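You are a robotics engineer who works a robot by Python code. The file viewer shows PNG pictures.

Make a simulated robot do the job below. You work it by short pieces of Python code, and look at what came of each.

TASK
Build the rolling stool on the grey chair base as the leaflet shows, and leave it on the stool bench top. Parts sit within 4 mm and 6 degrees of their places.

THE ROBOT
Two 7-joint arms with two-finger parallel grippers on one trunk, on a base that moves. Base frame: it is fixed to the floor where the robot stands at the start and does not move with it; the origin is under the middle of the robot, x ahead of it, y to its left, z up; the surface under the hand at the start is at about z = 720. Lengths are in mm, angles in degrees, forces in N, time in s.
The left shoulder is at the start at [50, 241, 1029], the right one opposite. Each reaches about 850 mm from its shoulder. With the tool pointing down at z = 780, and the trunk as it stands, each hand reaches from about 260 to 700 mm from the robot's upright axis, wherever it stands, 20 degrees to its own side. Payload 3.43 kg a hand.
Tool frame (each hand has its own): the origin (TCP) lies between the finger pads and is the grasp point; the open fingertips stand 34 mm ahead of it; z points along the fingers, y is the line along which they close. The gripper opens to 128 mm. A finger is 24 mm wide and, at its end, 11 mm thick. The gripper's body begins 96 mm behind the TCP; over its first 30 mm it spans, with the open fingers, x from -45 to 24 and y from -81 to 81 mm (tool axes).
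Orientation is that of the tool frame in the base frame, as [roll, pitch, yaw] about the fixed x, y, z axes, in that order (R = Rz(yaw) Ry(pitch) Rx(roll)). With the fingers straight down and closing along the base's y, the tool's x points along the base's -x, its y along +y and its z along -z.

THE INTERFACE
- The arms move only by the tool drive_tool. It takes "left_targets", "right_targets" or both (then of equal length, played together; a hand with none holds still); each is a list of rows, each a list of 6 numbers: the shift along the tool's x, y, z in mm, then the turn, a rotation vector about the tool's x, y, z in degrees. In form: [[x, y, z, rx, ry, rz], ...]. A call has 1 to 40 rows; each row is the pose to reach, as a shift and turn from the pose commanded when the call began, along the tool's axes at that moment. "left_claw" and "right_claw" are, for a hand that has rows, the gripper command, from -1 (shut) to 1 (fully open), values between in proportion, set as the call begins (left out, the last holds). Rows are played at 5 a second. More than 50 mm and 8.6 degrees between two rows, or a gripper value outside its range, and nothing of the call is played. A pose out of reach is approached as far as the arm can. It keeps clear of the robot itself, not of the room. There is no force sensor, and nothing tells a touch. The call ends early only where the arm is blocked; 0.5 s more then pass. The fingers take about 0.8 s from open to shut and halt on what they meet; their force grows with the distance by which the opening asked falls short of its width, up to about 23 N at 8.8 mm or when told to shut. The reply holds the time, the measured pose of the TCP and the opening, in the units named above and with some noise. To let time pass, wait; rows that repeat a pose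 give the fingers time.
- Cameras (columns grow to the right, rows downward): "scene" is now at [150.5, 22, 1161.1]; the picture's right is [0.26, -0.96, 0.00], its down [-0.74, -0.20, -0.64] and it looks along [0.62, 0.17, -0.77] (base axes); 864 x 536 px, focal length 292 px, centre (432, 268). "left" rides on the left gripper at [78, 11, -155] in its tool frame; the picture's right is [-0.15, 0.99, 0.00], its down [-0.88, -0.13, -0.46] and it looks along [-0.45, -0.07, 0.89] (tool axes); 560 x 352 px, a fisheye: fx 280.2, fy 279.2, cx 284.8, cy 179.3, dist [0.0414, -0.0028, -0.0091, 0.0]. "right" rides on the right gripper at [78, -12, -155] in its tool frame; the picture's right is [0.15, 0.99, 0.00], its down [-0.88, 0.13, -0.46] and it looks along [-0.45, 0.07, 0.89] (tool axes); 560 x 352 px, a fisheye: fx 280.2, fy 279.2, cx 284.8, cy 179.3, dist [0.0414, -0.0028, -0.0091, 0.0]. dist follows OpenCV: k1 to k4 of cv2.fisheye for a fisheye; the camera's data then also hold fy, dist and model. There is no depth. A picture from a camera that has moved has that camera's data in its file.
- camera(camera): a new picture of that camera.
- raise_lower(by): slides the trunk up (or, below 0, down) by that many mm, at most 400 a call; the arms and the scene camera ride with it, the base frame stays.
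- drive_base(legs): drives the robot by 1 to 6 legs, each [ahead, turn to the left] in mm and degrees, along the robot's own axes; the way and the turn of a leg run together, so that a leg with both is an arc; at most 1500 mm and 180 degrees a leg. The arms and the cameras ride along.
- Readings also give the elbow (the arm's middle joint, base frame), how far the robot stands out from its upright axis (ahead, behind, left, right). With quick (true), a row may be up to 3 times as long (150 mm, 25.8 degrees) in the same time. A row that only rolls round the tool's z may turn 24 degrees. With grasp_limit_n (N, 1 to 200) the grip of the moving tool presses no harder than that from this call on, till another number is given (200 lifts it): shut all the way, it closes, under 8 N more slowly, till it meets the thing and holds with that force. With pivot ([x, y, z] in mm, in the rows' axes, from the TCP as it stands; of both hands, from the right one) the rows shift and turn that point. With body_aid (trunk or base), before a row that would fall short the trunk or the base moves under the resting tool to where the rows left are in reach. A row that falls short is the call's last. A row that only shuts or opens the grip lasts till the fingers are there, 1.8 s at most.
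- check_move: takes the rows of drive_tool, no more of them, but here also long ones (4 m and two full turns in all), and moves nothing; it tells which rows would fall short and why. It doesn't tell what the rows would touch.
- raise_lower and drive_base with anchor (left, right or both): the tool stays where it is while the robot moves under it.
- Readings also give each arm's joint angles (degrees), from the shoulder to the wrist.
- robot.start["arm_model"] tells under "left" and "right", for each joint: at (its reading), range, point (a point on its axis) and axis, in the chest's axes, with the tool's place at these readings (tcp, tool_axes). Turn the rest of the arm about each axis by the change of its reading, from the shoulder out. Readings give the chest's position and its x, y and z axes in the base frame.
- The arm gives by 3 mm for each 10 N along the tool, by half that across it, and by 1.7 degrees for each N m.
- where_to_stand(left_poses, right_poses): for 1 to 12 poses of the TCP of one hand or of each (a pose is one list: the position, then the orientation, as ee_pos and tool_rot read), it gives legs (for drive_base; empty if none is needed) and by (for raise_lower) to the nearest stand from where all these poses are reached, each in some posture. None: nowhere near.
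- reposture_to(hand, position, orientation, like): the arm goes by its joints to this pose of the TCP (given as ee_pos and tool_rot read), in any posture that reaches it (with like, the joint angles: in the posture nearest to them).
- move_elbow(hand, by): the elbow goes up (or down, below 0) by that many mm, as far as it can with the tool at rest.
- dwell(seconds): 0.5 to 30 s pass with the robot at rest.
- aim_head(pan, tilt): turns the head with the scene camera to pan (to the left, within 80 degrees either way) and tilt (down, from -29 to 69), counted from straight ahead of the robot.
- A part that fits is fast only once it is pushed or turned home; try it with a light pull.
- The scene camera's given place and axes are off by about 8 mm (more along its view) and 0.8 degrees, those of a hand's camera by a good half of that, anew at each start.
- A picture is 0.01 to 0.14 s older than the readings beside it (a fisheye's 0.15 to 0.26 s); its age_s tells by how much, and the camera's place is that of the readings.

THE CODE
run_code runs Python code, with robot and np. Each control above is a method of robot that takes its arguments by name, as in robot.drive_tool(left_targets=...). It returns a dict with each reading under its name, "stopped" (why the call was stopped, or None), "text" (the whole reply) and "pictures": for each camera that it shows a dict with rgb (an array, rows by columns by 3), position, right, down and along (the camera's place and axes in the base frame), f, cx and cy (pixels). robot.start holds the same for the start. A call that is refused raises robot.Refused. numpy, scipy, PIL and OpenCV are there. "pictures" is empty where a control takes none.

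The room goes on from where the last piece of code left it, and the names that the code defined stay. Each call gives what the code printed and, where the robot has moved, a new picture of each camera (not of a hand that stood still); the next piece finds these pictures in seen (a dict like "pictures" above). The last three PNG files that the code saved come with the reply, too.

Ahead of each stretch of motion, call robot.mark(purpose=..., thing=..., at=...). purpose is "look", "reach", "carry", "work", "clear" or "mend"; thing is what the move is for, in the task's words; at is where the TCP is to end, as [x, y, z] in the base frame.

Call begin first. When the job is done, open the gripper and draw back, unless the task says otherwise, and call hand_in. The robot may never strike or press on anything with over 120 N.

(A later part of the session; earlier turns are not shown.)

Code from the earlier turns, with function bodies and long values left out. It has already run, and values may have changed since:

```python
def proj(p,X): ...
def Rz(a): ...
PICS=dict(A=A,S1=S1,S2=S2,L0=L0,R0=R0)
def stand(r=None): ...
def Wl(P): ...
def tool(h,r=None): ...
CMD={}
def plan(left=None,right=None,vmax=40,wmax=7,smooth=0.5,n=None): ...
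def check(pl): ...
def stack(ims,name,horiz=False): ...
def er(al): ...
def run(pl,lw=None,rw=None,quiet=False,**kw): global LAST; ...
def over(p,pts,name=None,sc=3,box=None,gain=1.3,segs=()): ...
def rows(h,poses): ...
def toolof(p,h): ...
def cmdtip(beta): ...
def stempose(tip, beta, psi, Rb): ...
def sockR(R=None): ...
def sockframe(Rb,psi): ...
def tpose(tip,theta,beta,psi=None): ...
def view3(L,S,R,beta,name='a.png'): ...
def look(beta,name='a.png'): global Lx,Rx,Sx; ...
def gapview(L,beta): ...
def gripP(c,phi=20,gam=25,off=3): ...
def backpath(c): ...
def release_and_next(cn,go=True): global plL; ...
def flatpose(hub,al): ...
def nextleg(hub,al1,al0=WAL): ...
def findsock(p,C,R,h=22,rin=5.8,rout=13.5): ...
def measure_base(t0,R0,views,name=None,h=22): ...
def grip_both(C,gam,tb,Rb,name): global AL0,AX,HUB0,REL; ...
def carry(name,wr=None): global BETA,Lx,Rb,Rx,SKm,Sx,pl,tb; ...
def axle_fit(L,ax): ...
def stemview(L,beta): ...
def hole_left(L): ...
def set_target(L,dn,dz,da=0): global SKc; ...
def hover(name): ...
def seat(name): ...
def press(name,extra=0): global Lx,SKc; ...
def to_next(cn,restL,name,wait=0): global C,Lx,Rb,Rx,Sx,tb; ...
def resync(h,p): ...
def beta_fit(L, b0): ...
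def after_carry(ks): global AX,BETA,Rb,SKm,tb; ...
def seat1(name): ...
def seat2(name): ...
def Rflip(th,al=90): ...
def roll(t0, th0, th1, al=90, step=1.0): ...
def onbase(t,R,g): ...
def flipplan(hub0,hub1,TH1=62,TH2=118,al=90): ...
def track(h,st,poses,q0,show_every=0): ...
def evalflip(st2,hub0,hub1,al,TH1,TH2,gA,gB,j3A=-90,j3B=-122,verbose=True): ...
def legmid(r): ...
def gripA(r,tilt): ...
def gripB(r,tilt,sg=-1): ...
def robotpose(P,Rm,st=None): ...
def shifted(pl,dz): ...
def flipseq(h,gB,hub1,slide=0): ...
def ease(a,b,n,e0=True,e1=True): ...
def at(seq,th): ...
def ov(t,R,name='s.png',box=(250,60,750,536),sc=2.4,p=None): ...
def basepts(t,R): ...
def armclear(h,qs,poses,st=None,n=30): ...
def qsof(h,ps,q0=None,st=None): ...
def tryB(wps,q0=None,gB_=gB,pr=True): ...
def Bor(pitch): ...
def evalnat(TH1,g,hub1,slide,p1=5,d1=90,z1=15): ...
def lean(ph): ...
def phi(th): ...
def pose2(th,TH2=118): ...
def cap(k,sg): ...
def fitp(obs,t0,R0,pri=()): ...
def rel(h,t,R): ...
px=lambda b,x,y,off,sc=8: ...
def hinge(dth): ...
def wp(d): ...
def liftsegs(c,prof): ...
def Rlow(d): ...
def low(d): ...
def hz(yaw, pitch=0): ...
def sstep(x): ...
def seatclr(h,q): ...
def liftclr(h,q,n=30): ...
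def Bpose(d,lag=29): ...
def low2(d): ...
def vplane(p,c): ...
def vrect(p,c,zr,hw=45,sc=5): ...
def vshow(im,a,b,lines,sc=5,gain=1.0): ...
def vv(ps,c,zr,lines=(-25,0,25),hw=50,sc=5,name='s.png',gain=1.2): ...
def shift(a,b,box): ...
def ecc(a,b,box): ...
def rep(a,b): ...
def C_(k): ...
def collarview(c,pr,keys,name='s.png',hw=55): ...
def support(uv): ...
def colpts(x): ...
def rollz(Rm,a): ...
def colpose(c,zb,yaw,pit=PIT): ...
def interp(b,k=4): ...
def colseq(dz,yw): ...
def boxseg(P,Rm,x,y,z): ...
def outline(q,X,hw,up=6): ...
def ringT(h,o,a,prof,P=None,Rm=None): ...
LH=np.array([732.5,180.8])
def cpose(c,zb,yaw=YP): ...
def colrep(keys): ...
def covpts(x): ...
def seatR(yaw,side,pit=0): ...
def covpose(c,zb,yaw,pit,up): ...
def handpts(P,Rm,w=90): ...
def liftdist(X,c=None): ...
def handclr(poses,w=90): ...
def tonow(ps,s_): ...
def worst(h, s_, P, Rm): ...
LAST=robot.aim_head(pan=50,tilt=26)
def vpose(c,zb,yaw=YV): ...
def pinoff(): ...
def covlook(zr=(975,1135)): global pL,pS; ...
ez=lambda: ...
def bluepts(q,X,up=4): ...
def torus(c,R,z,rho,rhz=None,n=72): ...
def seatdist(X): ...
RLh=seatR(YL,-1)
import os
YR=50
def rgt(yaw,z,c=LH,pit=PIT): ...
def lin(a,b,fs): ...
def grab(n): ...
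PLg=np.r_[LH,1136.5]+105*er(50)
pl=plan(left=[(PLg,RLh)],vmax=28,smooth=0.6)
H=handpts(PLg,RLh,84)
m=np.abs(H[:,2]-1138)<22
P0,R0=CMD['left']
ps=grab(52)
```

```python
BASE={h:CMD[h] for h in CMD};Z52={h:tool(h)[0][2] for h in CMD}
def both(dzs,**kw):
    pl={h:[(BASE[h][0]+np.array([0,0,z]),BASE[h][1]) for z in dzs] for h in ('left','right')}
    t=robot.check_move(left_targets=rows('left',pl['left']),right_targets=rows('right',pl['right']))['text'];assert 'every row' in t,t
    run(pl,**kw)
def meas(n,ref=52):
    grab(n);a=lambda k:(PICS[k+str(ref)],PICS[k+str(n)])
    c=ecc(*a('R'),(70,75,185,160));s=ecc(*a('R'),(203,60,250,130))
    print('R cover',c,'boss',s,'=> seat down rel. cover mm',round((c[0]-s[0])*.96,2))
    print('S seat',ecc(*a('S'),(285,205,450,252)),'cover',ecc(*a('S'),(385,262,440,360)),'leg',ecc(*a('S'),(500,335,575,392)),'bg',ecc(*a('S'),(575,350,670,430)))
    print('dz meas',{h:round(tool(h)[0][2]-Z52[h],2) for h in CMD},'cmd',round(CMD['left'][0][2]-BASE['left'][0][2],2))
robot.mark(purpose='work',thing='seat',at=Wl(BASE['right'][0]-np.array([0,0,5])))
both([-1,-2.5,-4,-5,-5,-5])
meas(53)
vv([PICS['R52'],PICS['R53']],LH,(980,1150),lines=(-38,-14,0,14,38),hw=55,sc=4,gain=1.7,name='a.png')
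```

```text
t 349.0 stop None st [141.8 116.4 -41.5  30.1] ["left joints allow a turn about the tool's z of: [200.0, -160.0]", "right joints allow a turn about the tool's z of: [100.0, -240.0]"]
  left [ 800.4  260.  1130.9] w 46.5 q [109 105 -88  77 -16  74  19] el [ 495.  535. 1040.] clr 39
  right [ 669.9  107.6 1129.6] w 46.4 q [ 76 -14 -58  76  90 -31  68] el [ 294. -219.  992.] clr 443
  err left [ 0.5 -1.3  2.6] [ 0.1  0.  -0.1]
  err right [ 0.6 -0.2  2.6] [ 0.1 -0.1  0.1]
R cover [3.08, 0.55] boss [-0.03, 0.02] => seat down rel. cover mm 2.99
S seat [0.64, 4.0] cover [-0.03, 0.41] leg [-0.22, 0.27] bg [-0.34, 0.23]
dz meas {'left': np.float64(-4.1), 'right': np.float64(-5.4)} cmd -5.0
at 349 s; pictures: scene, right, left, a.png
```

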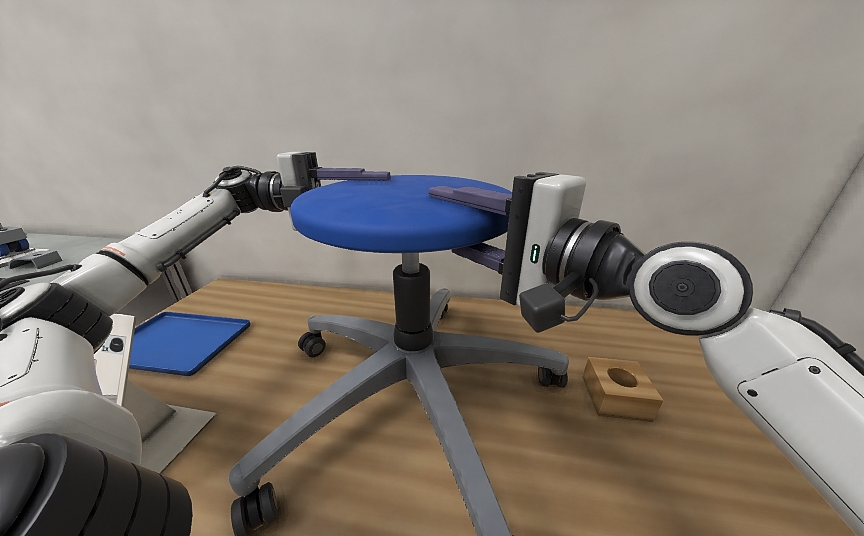

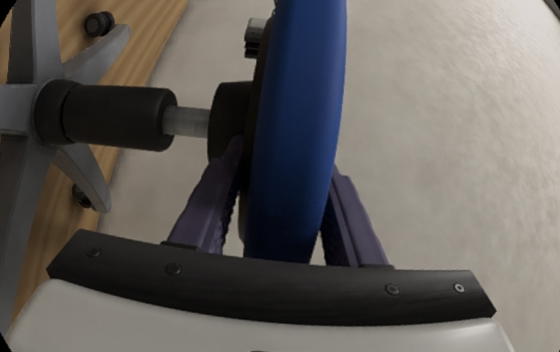

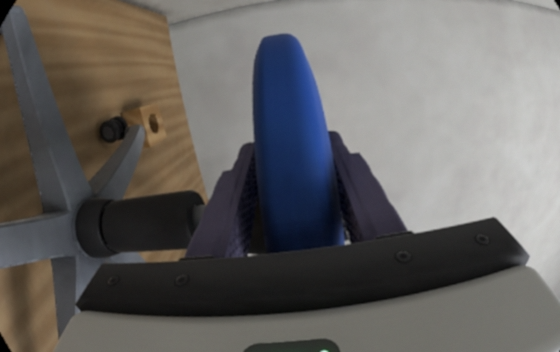

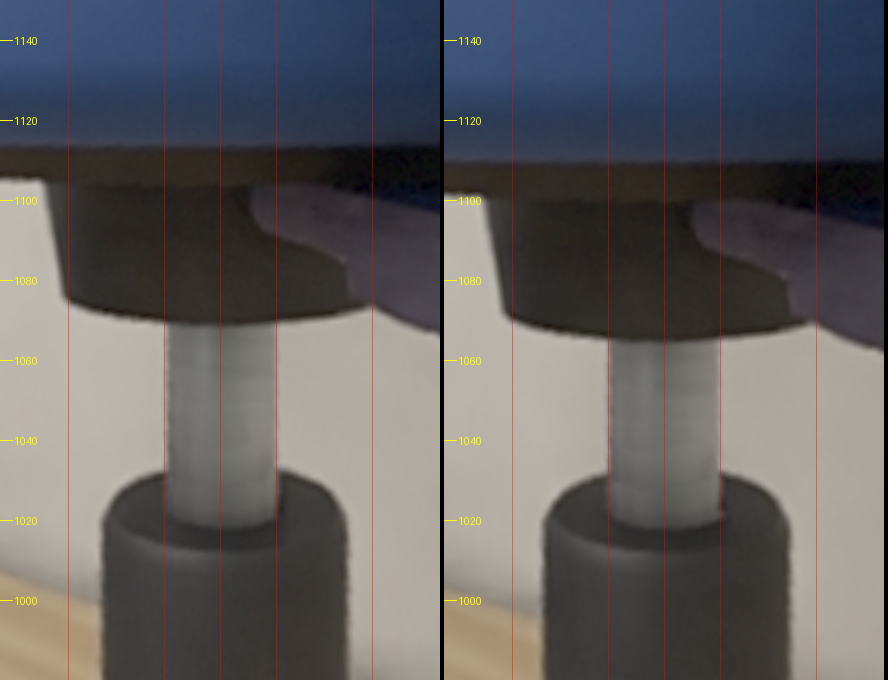

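```python
robot.mark(purpose='work',thing='seat',at=Wl(BASE['right'][0]-np.array([0,0,11])))
both([-6,-8,-10,-11,-11,-11])
meas(54,53)
vv([PICS['R52'],PICS['R53'],PICS['R54']],LH,(980,1150),lines=(-38,-14,0,14,38),hw=55,sc=4,gain=1.7,name='a.png')
```

```text
t 350.9 stop None st [141.8 116.4 -41.5  30.6] ["left joints allow a turn about the tool's z of: [200.0, -200.0]", "right joints allow a turn about the tool's z of: [100.0, -240.0]"]
  left [ 800.1  262.  1129.9] w 46.5 q [109 105 -88  77 -15  74  19] el [ 495.  535. 1040.] clr 39
  right [ 669.6  108.8 1130.9] w 46.4 q [ 75 -14 -58  76  90 -31  67] el [ 295. -220.  990.] clr 443
  err left [0.1 0.8 7.6] [ 0.1 -0.1 -0.1]
  err right [0.3 1.1 9.9] [ 0.1 -0.1  0.1]
R cover [0.82, 0.25] boss [0.01, -0.0] => seat down rel. cover mm 0.78
S seat [0.68, 1.44] cover [0.14, 0.38] leg [-0.14, 0.26] bg [-0.16, 0.27]
dz meas {'left': np.float64(-5.1), 'right': np.float64(-4.1)} cmd -11.0
at 351 s; pictures: scene, a.png
```

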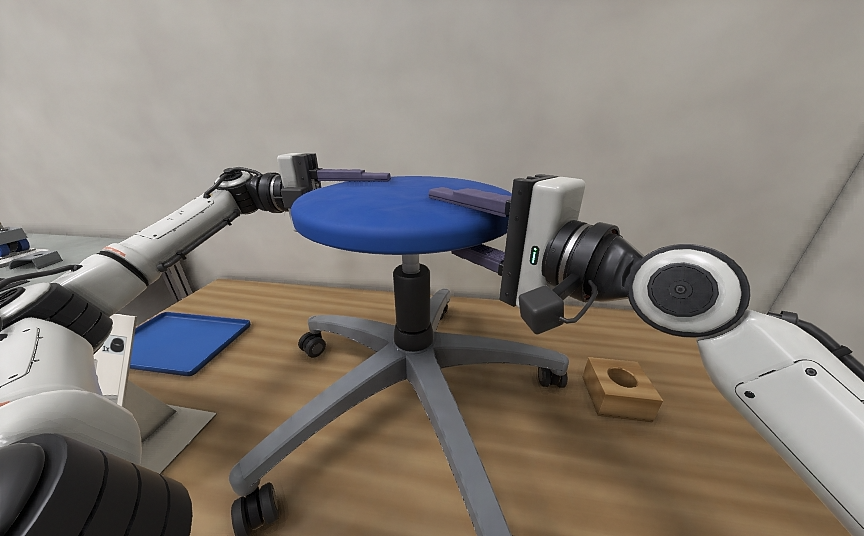

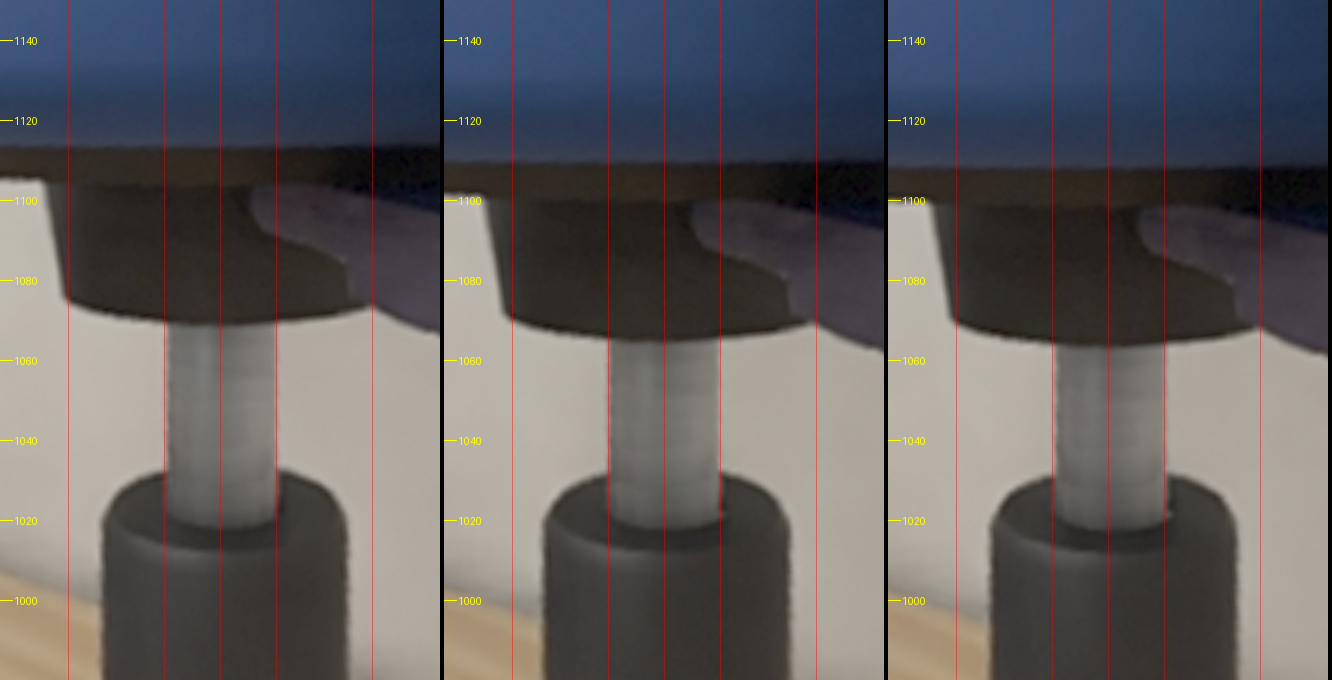

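```python
robot.mark(purpose='work',thing='seat',at=Wl(BASE['right'][0]-np.array([0,0,3.2])))
both([-9,-6.5,-4.5,-3.2,-3.2,-3.2])
meas(55,54)
vv([PICS['R53'],PICS['R54'],PICS['R55']],LH,(980,1150),lines=(-38,-14,0,14,38),hw=55,sc=4,gain=1.7,name='a.png')
```

```text
t 352.8 stop None st [141.8 116.4 -41.5  28.7] ["left joints allow a turn about the tool's z of: [200.0, -160.0]", "right joints allow a turn about the tool's z of: [100.0, -240.0]"]
  left [ 800.4  261.9 1129.9] w 46.5 q [109 105 -88  77 -16  74  20] el [ 497.  532. 1036.] clr 38
  right [ 669.8  108.7 1131. ] w 46.4 q [ 76 -13 -59  76  90 -31  68] el [ 294. -220.  992.] clr 443
  err left [ 0.4  0.7 -0.2] [ 0.1  0.  -0.1]
  err right [0.5 1.  2.2] [ 0.  -0.   0.1]
R cover [0.04, -0.02] boss [-0.03, -0.04] => seat down rel. cover mm 0.07
S seat [-0.82, -1.55] cover [0.0, -0.87] leg [0.47, -0.51] bg [0.69, -0.45]
dz meas {'left': np.float64(-5.1), 'right': np.float64(-4.0)} cmd -3.2
at 353 s; pictures: scene, a.png
```

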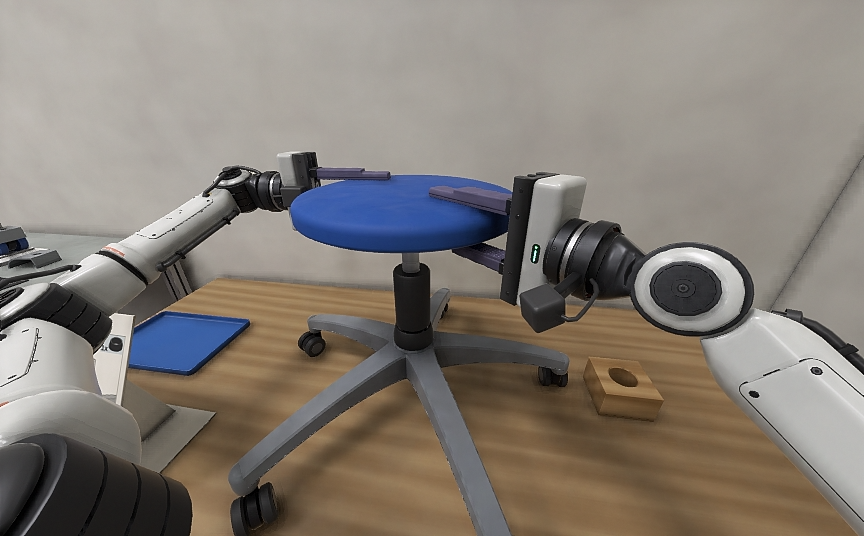

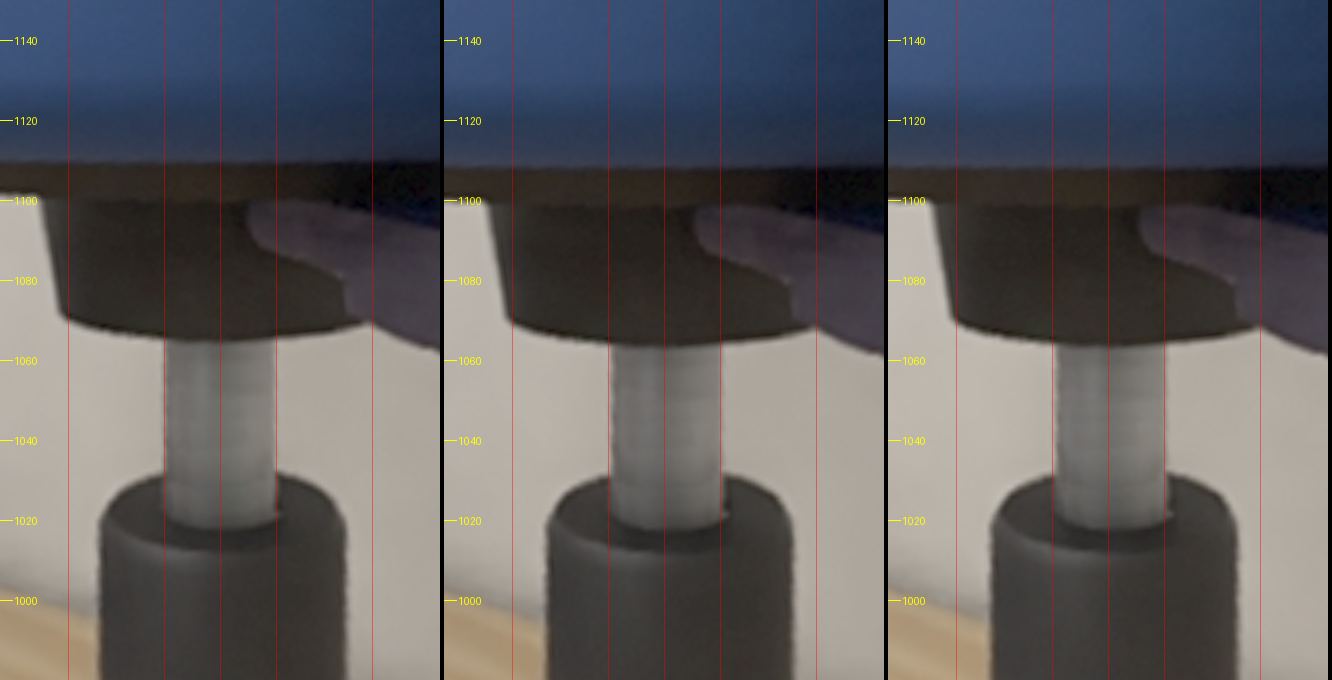

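```python
cz={46:833.6,47:1188,48:1171,49:1156,50:1132,51:1132,52:1132,53:1127,54:1121,55:1128.8}
for n,z in cz.items():
    P,Rm=toolof(PICS['R%dr'%n],'right') if toolof.__code__.co_argcount>1 else toolof(PICS['R%dr'%n])
    print(n,'right z',round(P[2],2),'err',round(P[2]-z,2),'pitch',round(np.degrees(np.arcsin(Rm[2,2])),2))
lz={50:1137,51:1136.5,52:1133.3,53:1128.3,54:1122.3,55:1130.1}
for n,z in lz.items(): print(n,'left cam z',round(PICS['L%d'%n]['position'][2],2),round(PICS['L%d'%n]['position'][2]-z,2))
for n in range(48,56): print(n,'scene z',PICS['S%d'%n]['position'][2].round(2))
for a,b in [(51,52),(52,53),(53,54),(54,55)]: print(a,b,'L cover',ecc(PICS['L%d'%a],PICS['L%d'%b],(60,185,185,255)))
```

```text
46 right z 834.68 err 1.08 pitch -2.13
47 right z 1188.81 err 0.81 pitch 1.65
48 right z 1173.95 err 2.95 pitch -0.34
49 right z 1158.16 err 2.16 pitch -0.54
50 right z 1135.23 err 3.23 pitch -0.31
51 right z 1135.11 err 3.11 pitch -0.33
52 right z 1135.56 err 3.56 pitch -0.08
53 right z 1131.55 err 4.55 pitch 0.03
54 right z 1130.26 err 9.26 pitch -0.03
55 right z 1130.38 err 1.58 pitch -0.07
50 left cam z 1142.48 5.48
51 left cam z 1145.68 9.18
52 left cam z 1142.07 8.77
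53 left cam z 1138.46 10.16
54 left cam z 1138.76 16.46
55 left cam z 1138.76 8.66
48 scene z 1234.8
49 scene z 1236.2
50 scene z 1233.81
51 scene z 1233.81
52 scene z 1233.81
53 scene z 1234.62
54 scene z 1235.23
55 scene z 1233.7
51 52 L cover [2.25, -0.06]
52 53 L cover [2.2, -0.33]
53 54 L cover [0.72, 0.17]
54 55 L cover [0.01, 0.01]
at 353 s; pictures: none, as the robot has not moved
```

```python
st=stand()
PL0=BASE['left'][0]+np.array([0,0,-5.]);PR0=BASE['right'][0]+np.array([0,0,-5.]);RR0=BASE['right'][1]
zl=RLh[:,2]
for end,yaw in [((795,420,1150),-80),((775,430,1170),-70),((760,440,1180),-65),((740,440,1190),-60),((720,440,1200),-55)]:
    w=[(PL0-zl*125,RLh),(np.array(end,float),seatR(yaw,-1))]
    pl=plan(left=w,vmax=32,smooth=0.6)
    T=track('left',st,pl['left'],LAST['left_joint angles'])
    H=handpts(*w[-1],76);dm=np.hypot(*(H[:,:2]-LH).T).min()-158.6
    print(end,yaw,len(T),'maxerr',round(max(o[1] for o in T),1),'clr',round(min(o[2] for o in T)),'worst',min(worst('left',st,*p)[1][0] for p in pl['left']),'q',T[-1][0].round(),'rim gap',round(dm),robot.check_move(left_targets=rows('left',pl['left']))['text'][:80])
for end,yaw in [((550,-40,1127),50),((540,-90,1120),42),((520,-130,1110),35)]:
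    w=[(PR0-er(YR)*120,RR0),(np.array(end,float),seatR(yaw,-1))]
    pl=plan(right=w,vmax=32,smooth=0.6)
    T=track('right',st,pl['right'],LAST['right_joint angles'])
    H=handpts(*w[-1],76);dm=np.hypot(*(H[:,:2]-LH).T).min()-158.6
    print(end,yaw,len(T),'maxerr',round(max(o[1] for o in T),1),'q',T[-1][0].round(),'el',T[-1][3].round(),'rim gap',round(dm),robot.check_move(right_targets=rows('right',pl['right']))['text'][:80])
```

```text
(795, 420, 1150) -80 8 maxerr 0.0 clr 31 worst 8 q [108. 104. -72.  47. -25. 101.  23.] rim gap 53 every row is in reach
(775, 430, 1170) -70 9 maxerr 0.0 clr 31 worst 8 q [108. 115. -68.  64. -27.  88.  30.] rim gap 59 every row is in reach
(760, 440, 1180) -65 10 maxerr 0.0 clr 31 worst 8 q [107. 120. -66.  71. -28.  83.  33.] rim gap 67 every row is in reach
(740, 440, 1190) -60 11 maxerr 0.0 clr 30 worst 8 q [106. 127. -64.  80. -29.  77.  37.] rim gap 66 every row is in reach
(720, 440, 1200) -55 11 maxerr 0.0 clr 31 worst 9 q [105. 132. -61.  88. -31.  71.  42.] rim gap 66 every row is in reach
(550, -40, 1127) 50 9 maxerr 0.0 q [ 64.  13. -45. 105.  96. -45.  70.] el [ 192. -325.  935.] rim gap 94 every row is in reach
(540, -90, 1120) 42 11 maxerr 0.0 q [ 61.  21. -43. 110.  90. -42.  76.] el [ 154. -347.  930.] rim gap 138 every row is in reach
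(520, -130, 1110) 35 12 maxerr 0.0 q [ 58.  29. -41. 117.  85. -40.  83.] el [ 111. -362.  924.] rim gap 182 every row is in reach
at 353 s; pictures: scene
```

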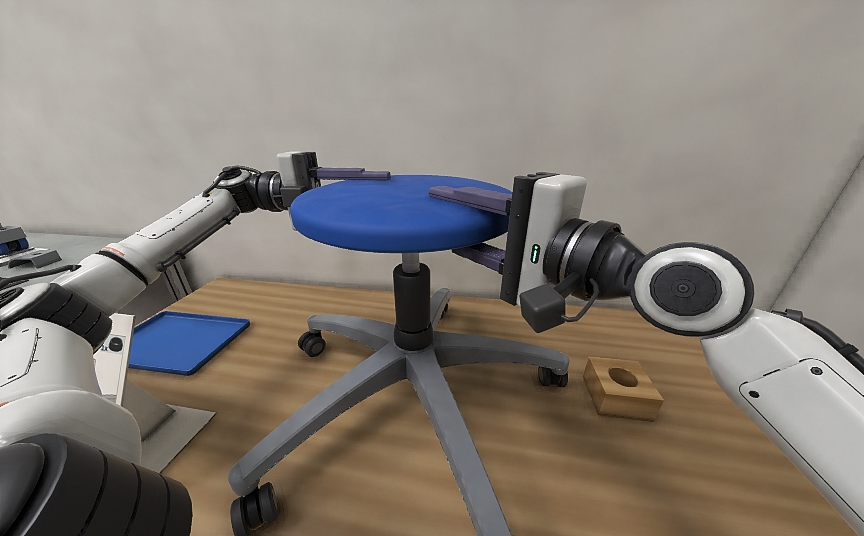

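```python
wl=[(PL0-zl*130,RLh),(np.array([760,465,1185.]),seatR(-65,-1))]
wr=[(PR0-er(YR)*125,RR0),(np.array([540,-90,1120.]),seatR(42,-1))]
pl=plan(left=wl,right=wr,vmax=32,smooth=0.6)
t=robot.check_move(left_targets=rows('left',pl['left']),right_targets=rows('right',pl['right']))['text'];print(t);assert 'every row' in t
T=track('left',stand(),pl['left'],LAST['left_joint angles']);print([round(o[2]) for o in T],[worst('left',stand(),*p)[1][0] for p in pl['left']]);assert min(o[2] for o in T)>25
robot.mark(purpose='clear',thing='seat',at=Wl(wr[-1][0]))
run({'left':[(PL0,RLh)]*4,'right':[(PR0,RR0)]*4},lw=90,rw=90)
assert LAST['left_grip_width']>70 and LAST['right_grip_width']>70
pl=plan(left=wl,right=wr,vmax=32,smooth=0.6)
run(pl)
ps=grab(56)
over(ps[0],[],'s.png',sc=3,box=(200,130,680,536),gain=1.5)
over(ps[1],[],'l.png',sc=2,gain=1.5)
over(ps[2],[],'r.png',sc=2,gain=1.5)
```

```text
every row is in reach
[37, 35, 33, 31, 30, 33, 40, 54, 69, 78, 79] [17, 14, 10, 8, 10, 16, 30, 49, 68, 79, 81]
t 354.9 stop None st [141.8 116.4 -41.5  28. ] ["left joints allow a turn about the tool's z of: [200.0, -160.0]", "right joints allow a turn about the tool's z of: [100.0, -240.0]"]
  left [ 801.9  261.6 1130.3] w 90.2 q [109 105 -88  77 -15  74  19] el [ 495.  532. 1035.] clr 38
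  right [ 669.7  107.4 1128.8] w 89.6 q [ 75 -14 -57  75  89 -32  68] el [ 291. -217.  992.] clr 444
  err left [1.9 0.4 2. ] [ 0.  -0.1 -0.1]
  err right [ 0.3 -0.3  1.8] [-0.   0.   0.1]
t 357.5 stop None st [141.8 116.4 -41.5  27.7] ["left joints allow a turn about the tool's z of: [220.0, -180.0]", "right joints allow a turn about the tool's z of: [140.0, -240.0]"]
  left [ 760.   465.  1186.2] w 90.2 q [104 118 -61  63 -29  88  32] el [ 427.  564. 1033.] clr 83
  right [ 540.1  -91.1 1120.7] w 89.6 q [ 64  23 -46 109  93 -40  75] el [ 145. -351.  942.] clr 631
  err left [0.  0.  1.2] [ 0.3  0.1 -0.1]
  err right [ 0.1 -1.1  0.7] [-0.1 -0.1 -0.1]
at 357 s; pictures: scene, right, left, s.png, l.png, r.png
```

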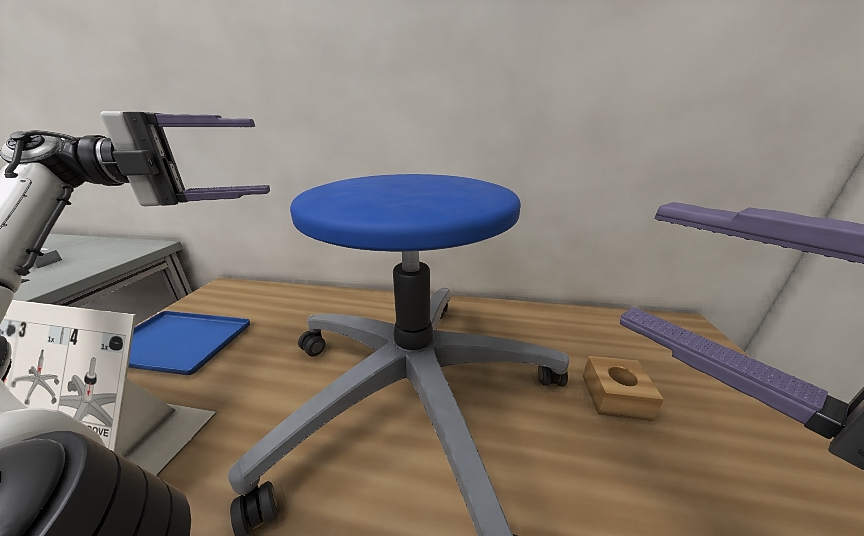

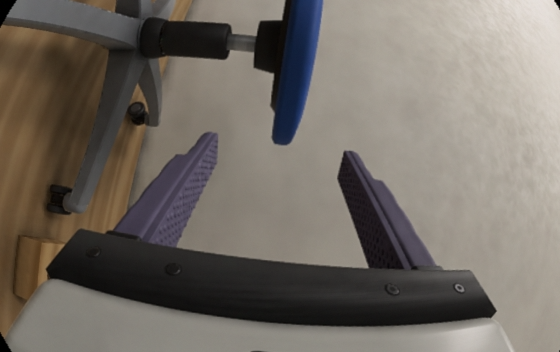

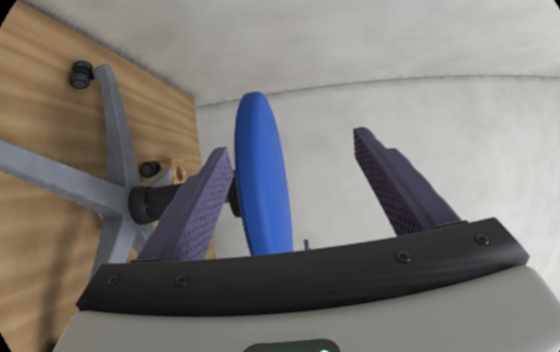

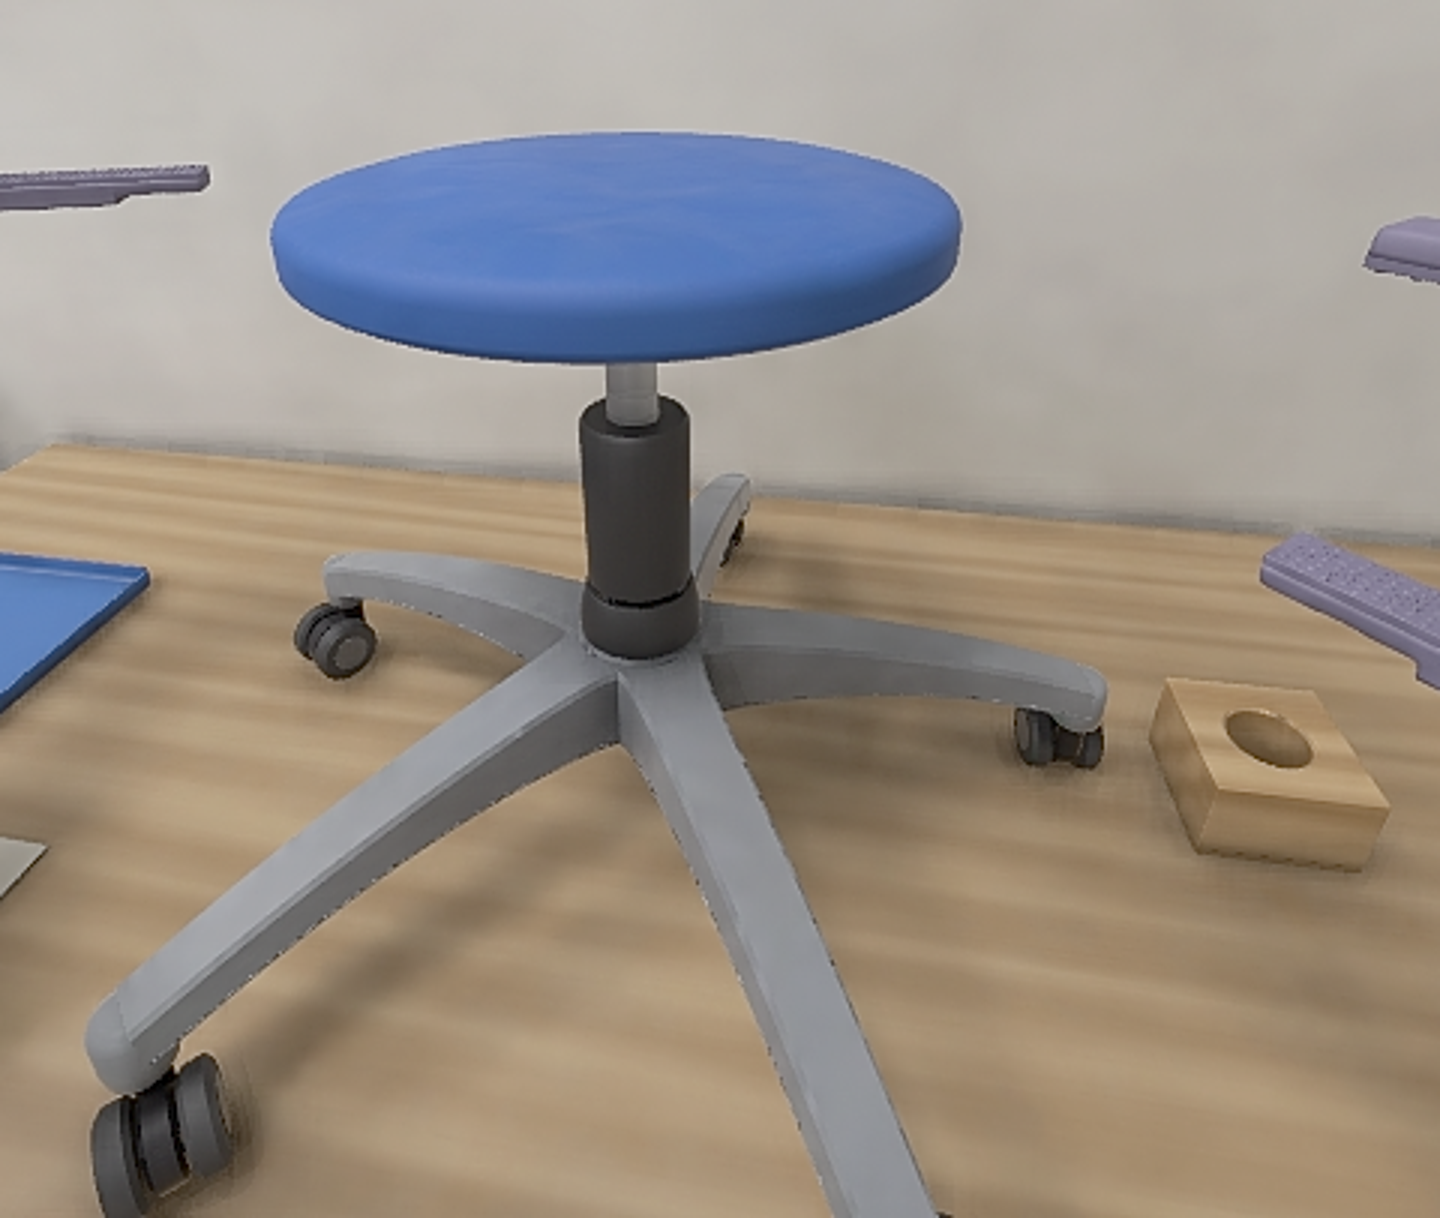

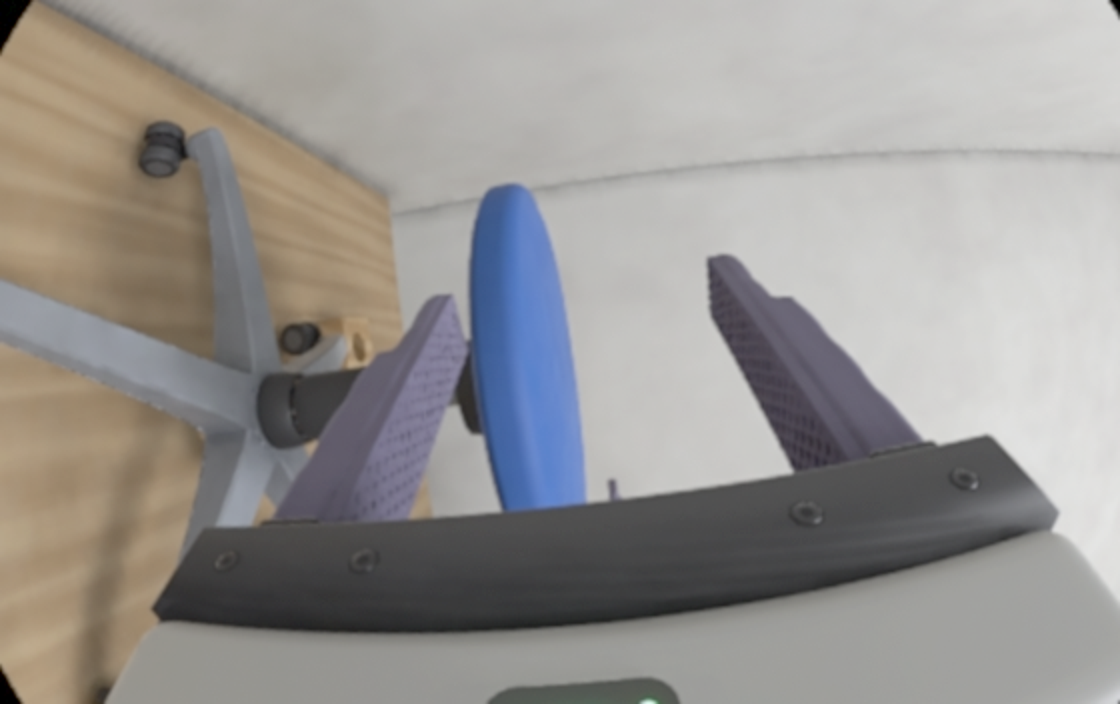

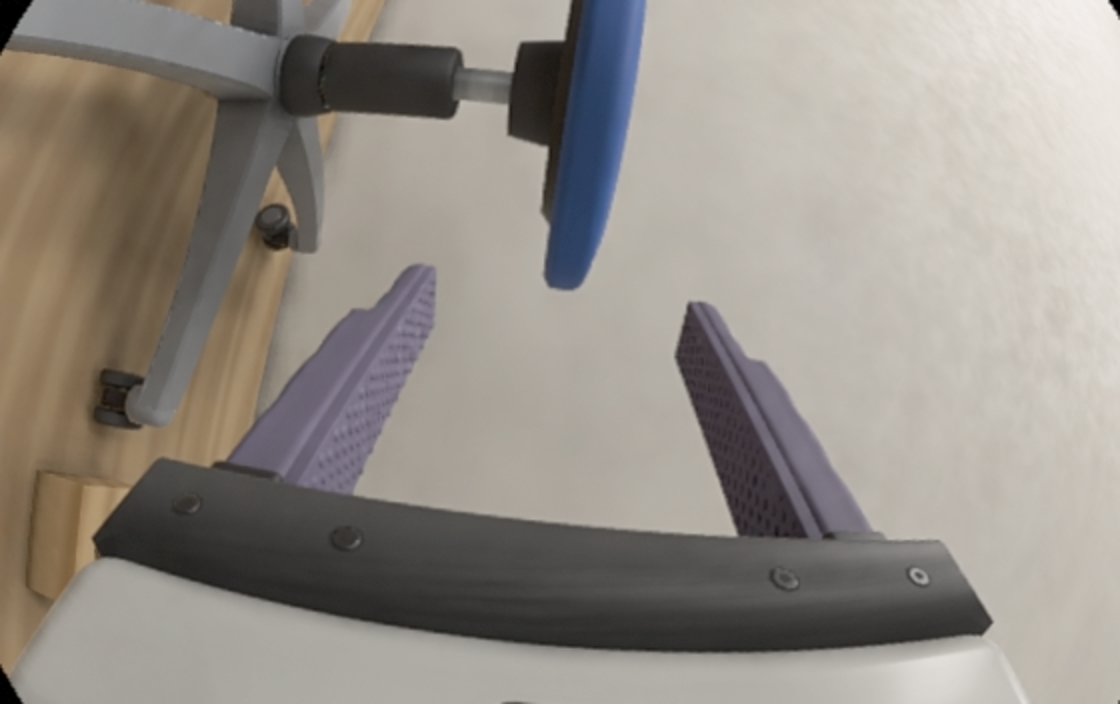

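```python
stack([vshow(*vrect(p,LH,(860,1180),175,2),(-158.6,-38,0,38,158.6),2,1.7) for p in (ps[0],ps[2])],'a.png',True)
# find stored pictures that show the leaflet largest
best=[]
for k,p in PICS.items():
    if k.endswith('r') or not isinstance(p,dict) or 'rgb' not in p: continue
    try:
        X=np.array([560,680,880.]);d=X-p['position'];uv=proj(p,X);uv=np.ravel(uv)
        if d@p['along']>0 and 0<uv[0]<p['rgb'].shape[1] and 0<uv[1]<p['rgb'].shape[0]: best.append((round(np.linalg.norm(d)),k,uv.round()))
    except Exception as e: pass
print(sorted(best,key=lambda t:t[0])[:15])
print(os.listdir('pics')[:20],len(os.listdir('pics')))
over(ps[0],[],'s.png',sc=6,box=(0,290,150,460),gain=1.0)
```

```text
[(105, 'G0', array([468.,  38.])), (291, 'R5', array([544., 258.])), (394, 'R6', array([307., 275.])), (404, 'R7', array([344.,  89.])), (492, 'R18', array([220., 147.])), (538, 'L0', array([482., 165.])), (543, 'R2', array([272., 156.])), (544, 'S21', array([326., 218.])), (570, 'S25', array([137., 285.])), (570, 'S27', array([137., 285.])), (570, 'S28', array([137., 285.])), (570, 'S30', array([137., 285.])), (570, 'S31', array([137., 285.])), (570, 'S32', array([137., 285.])), (570, 'S33', array([137., 285.]))]
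['213_right.png', '738_right.png', '147_right.json', '813_left.json', '321_left.json', '1013_right.json', '001_scene.png', '371_right.json', '1095_right.json', '576_scene.json', '1108_right.json', '507_left.png', '088_left.png', '266_left.png', '257_scene.png', '149_right.json', '374_scene.json', '321_scene.png', '513_scene.png', '714_right.json'] 2422
at 357 s; pictures: a.png, s.png
```

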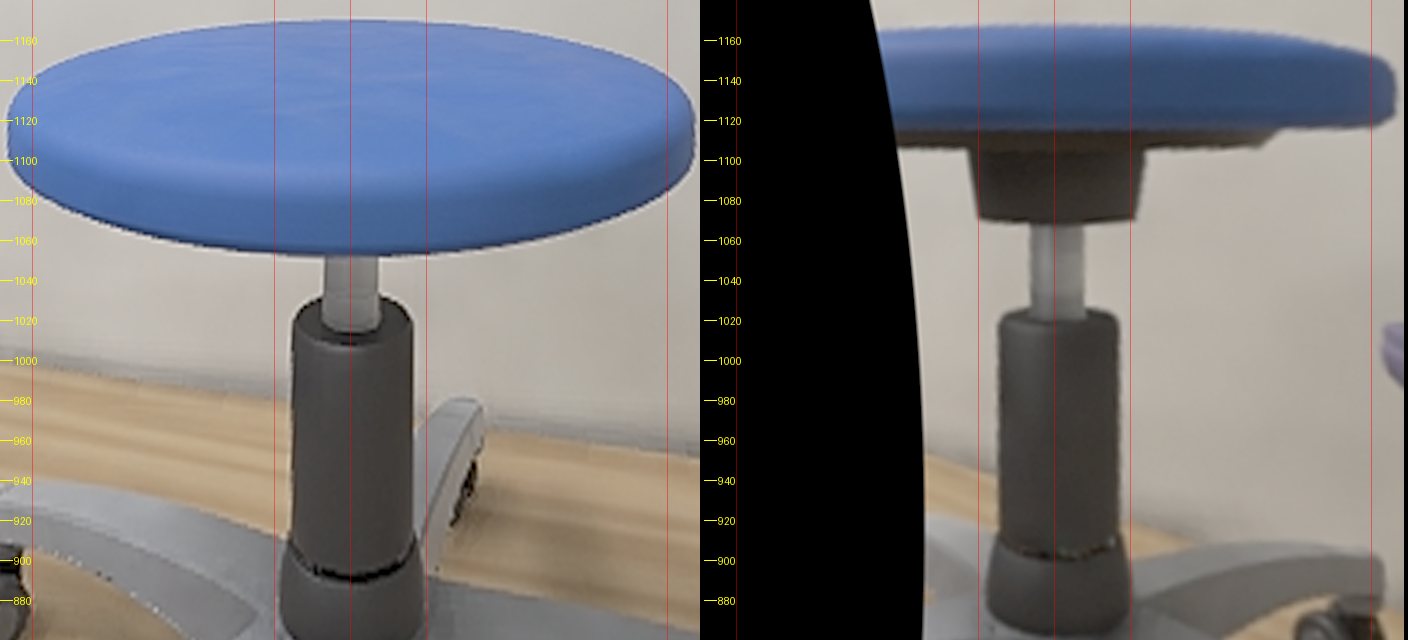

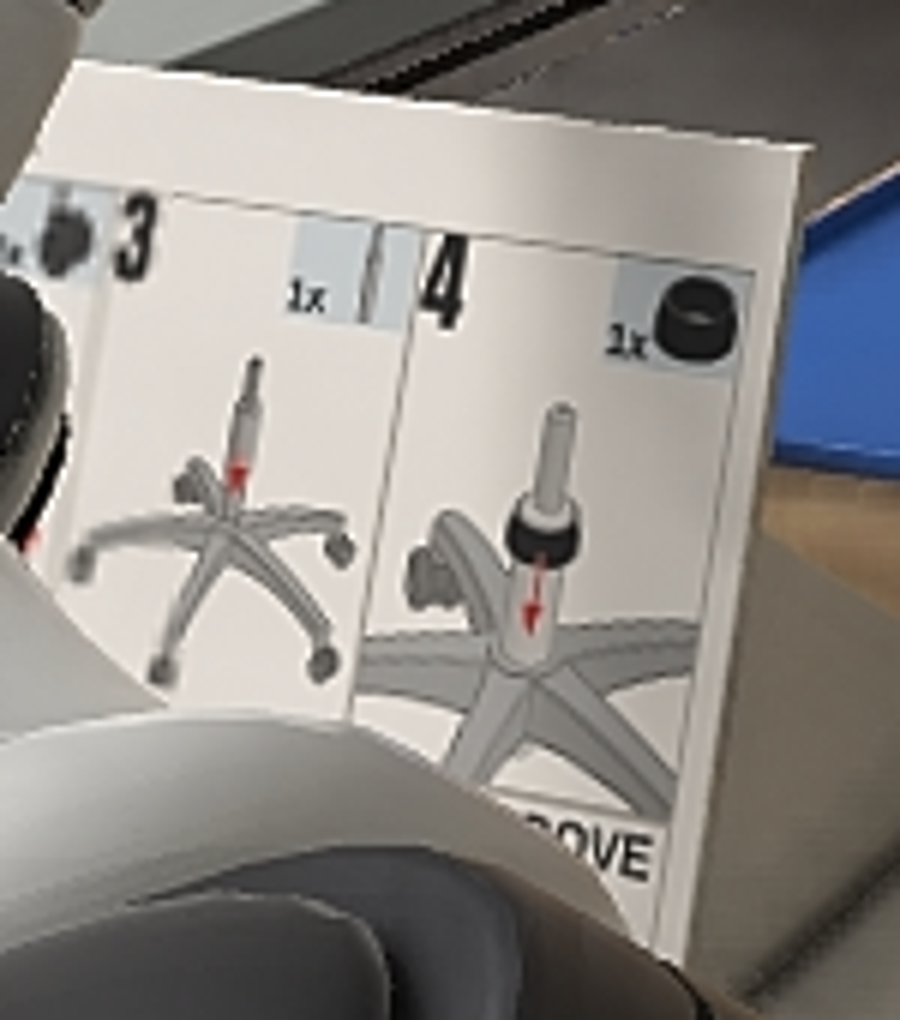

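```python
stack([over(PICS['S21'],[],sc=1.2,gain=1.0)],'a.png',True)
c=[k for _,k,_ in sorted(best,key=lambda t:t[0])];print(c)
over(PICS['S21'],[],'s.png',sc=6,box=(220,130,460,330),gain=1.0)
```

```text
['G0', 'R5', 'R6', 'R7', 'R18', 'L0', 'R2', 'S21', 'S25', 'S27', 'S28', 'S30', 'S31', 'S32', 'S33', 'S34', 'S24', 'S26', 'S29', 'S5', 'S6', 'S8', 'S11', 'S20', 'S4', 'R8', 'S9', 'S16', 'S19', 'S14', 'S17', 'S18', 'S10', 'S7', 'L1', 'R26', 'R27', 'R28', 'R32', 'R33', 'R25', 'R30', 'R31', 'R29', 'L2', 'R24', 'S42', 'S55', 'S56', 'S40', 'S43', 'S50', 'S51', 'S52', 'S37', 'S41', 'S47', 'S48', 'S49', 'S53', 'S54', 'S1', 'A', 'S3', 'R1']
at 357 s; pictures: a.png, s.png
```

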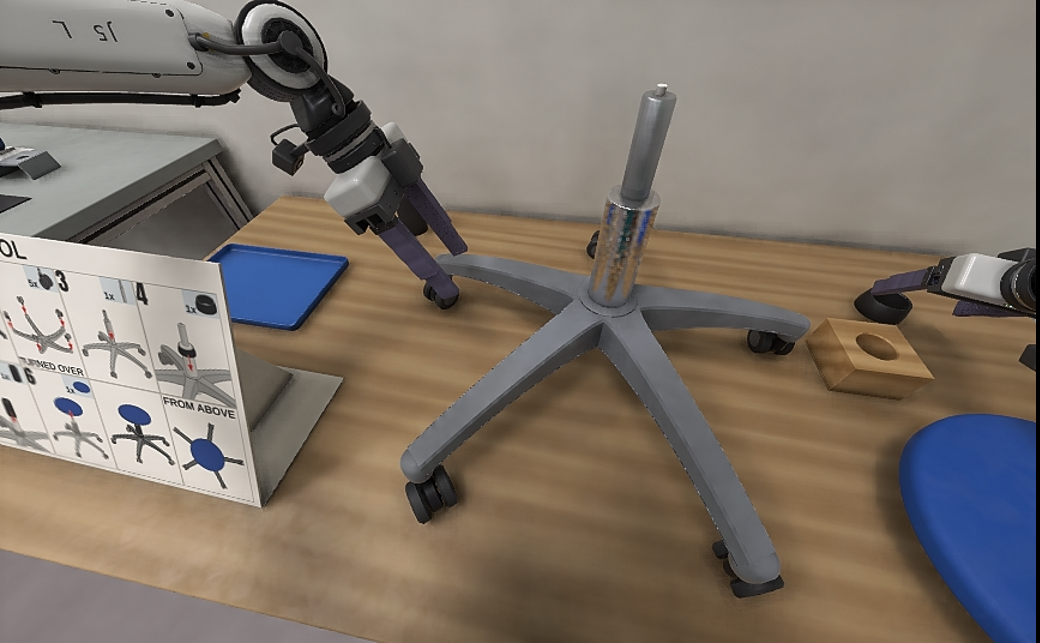

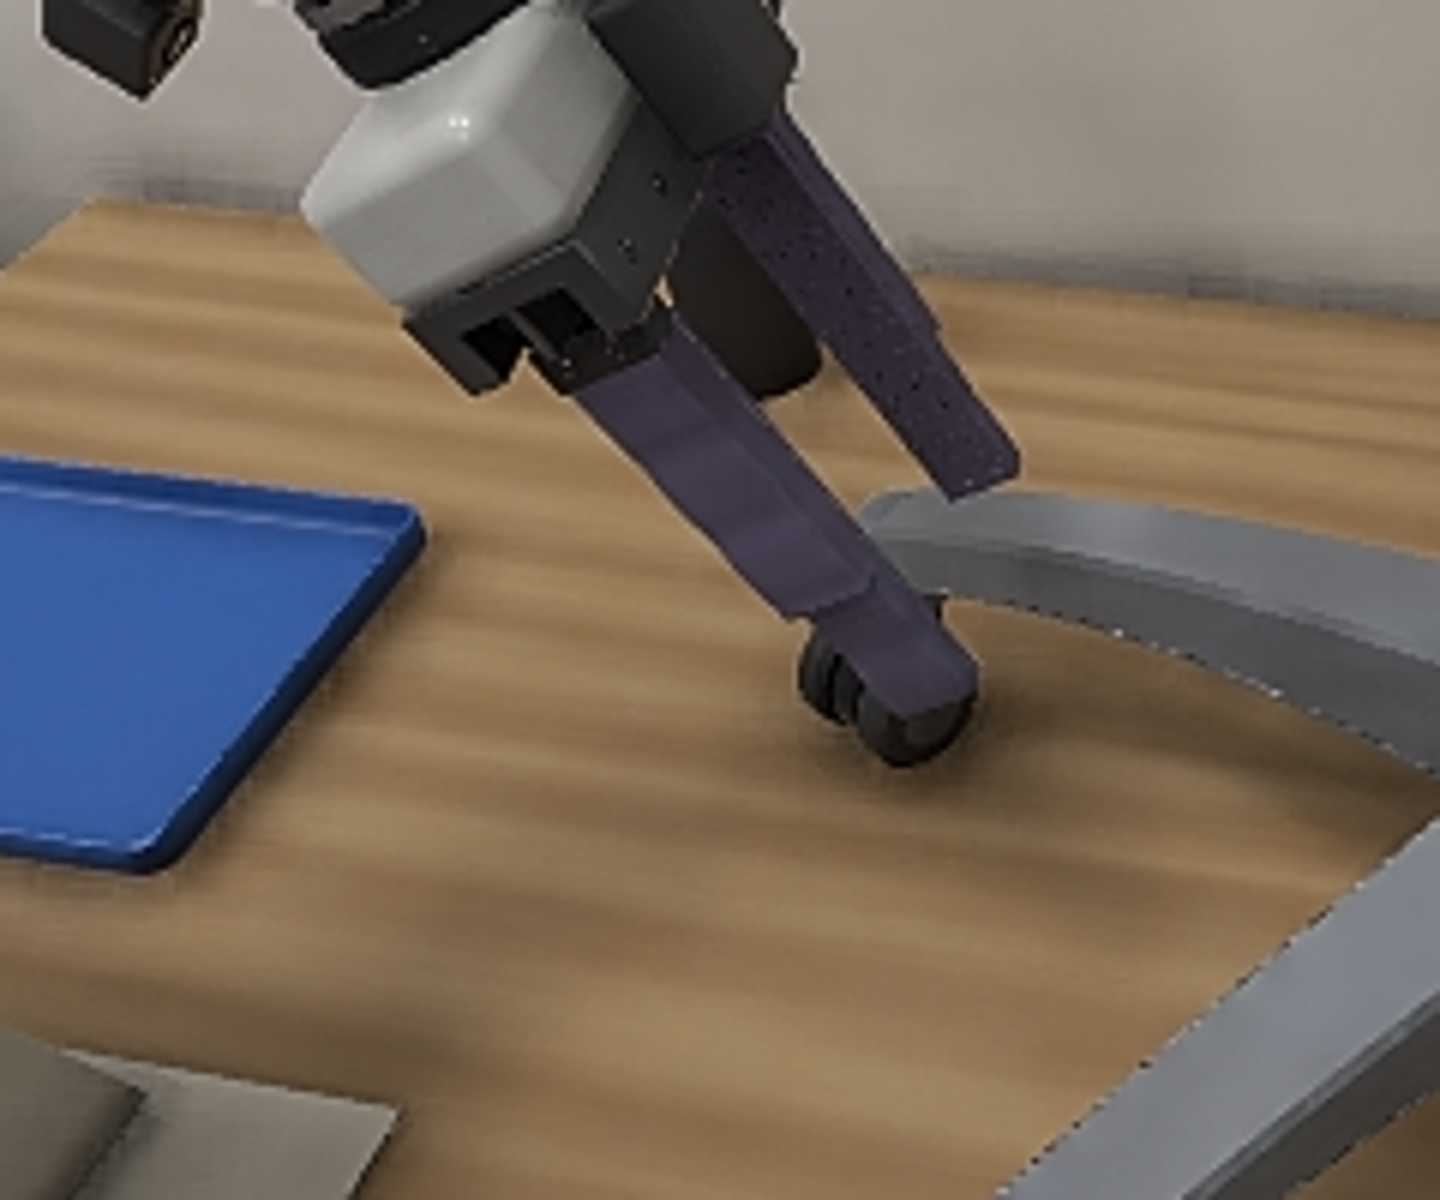

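Request:
hand_in()

```text
Handed in.
```

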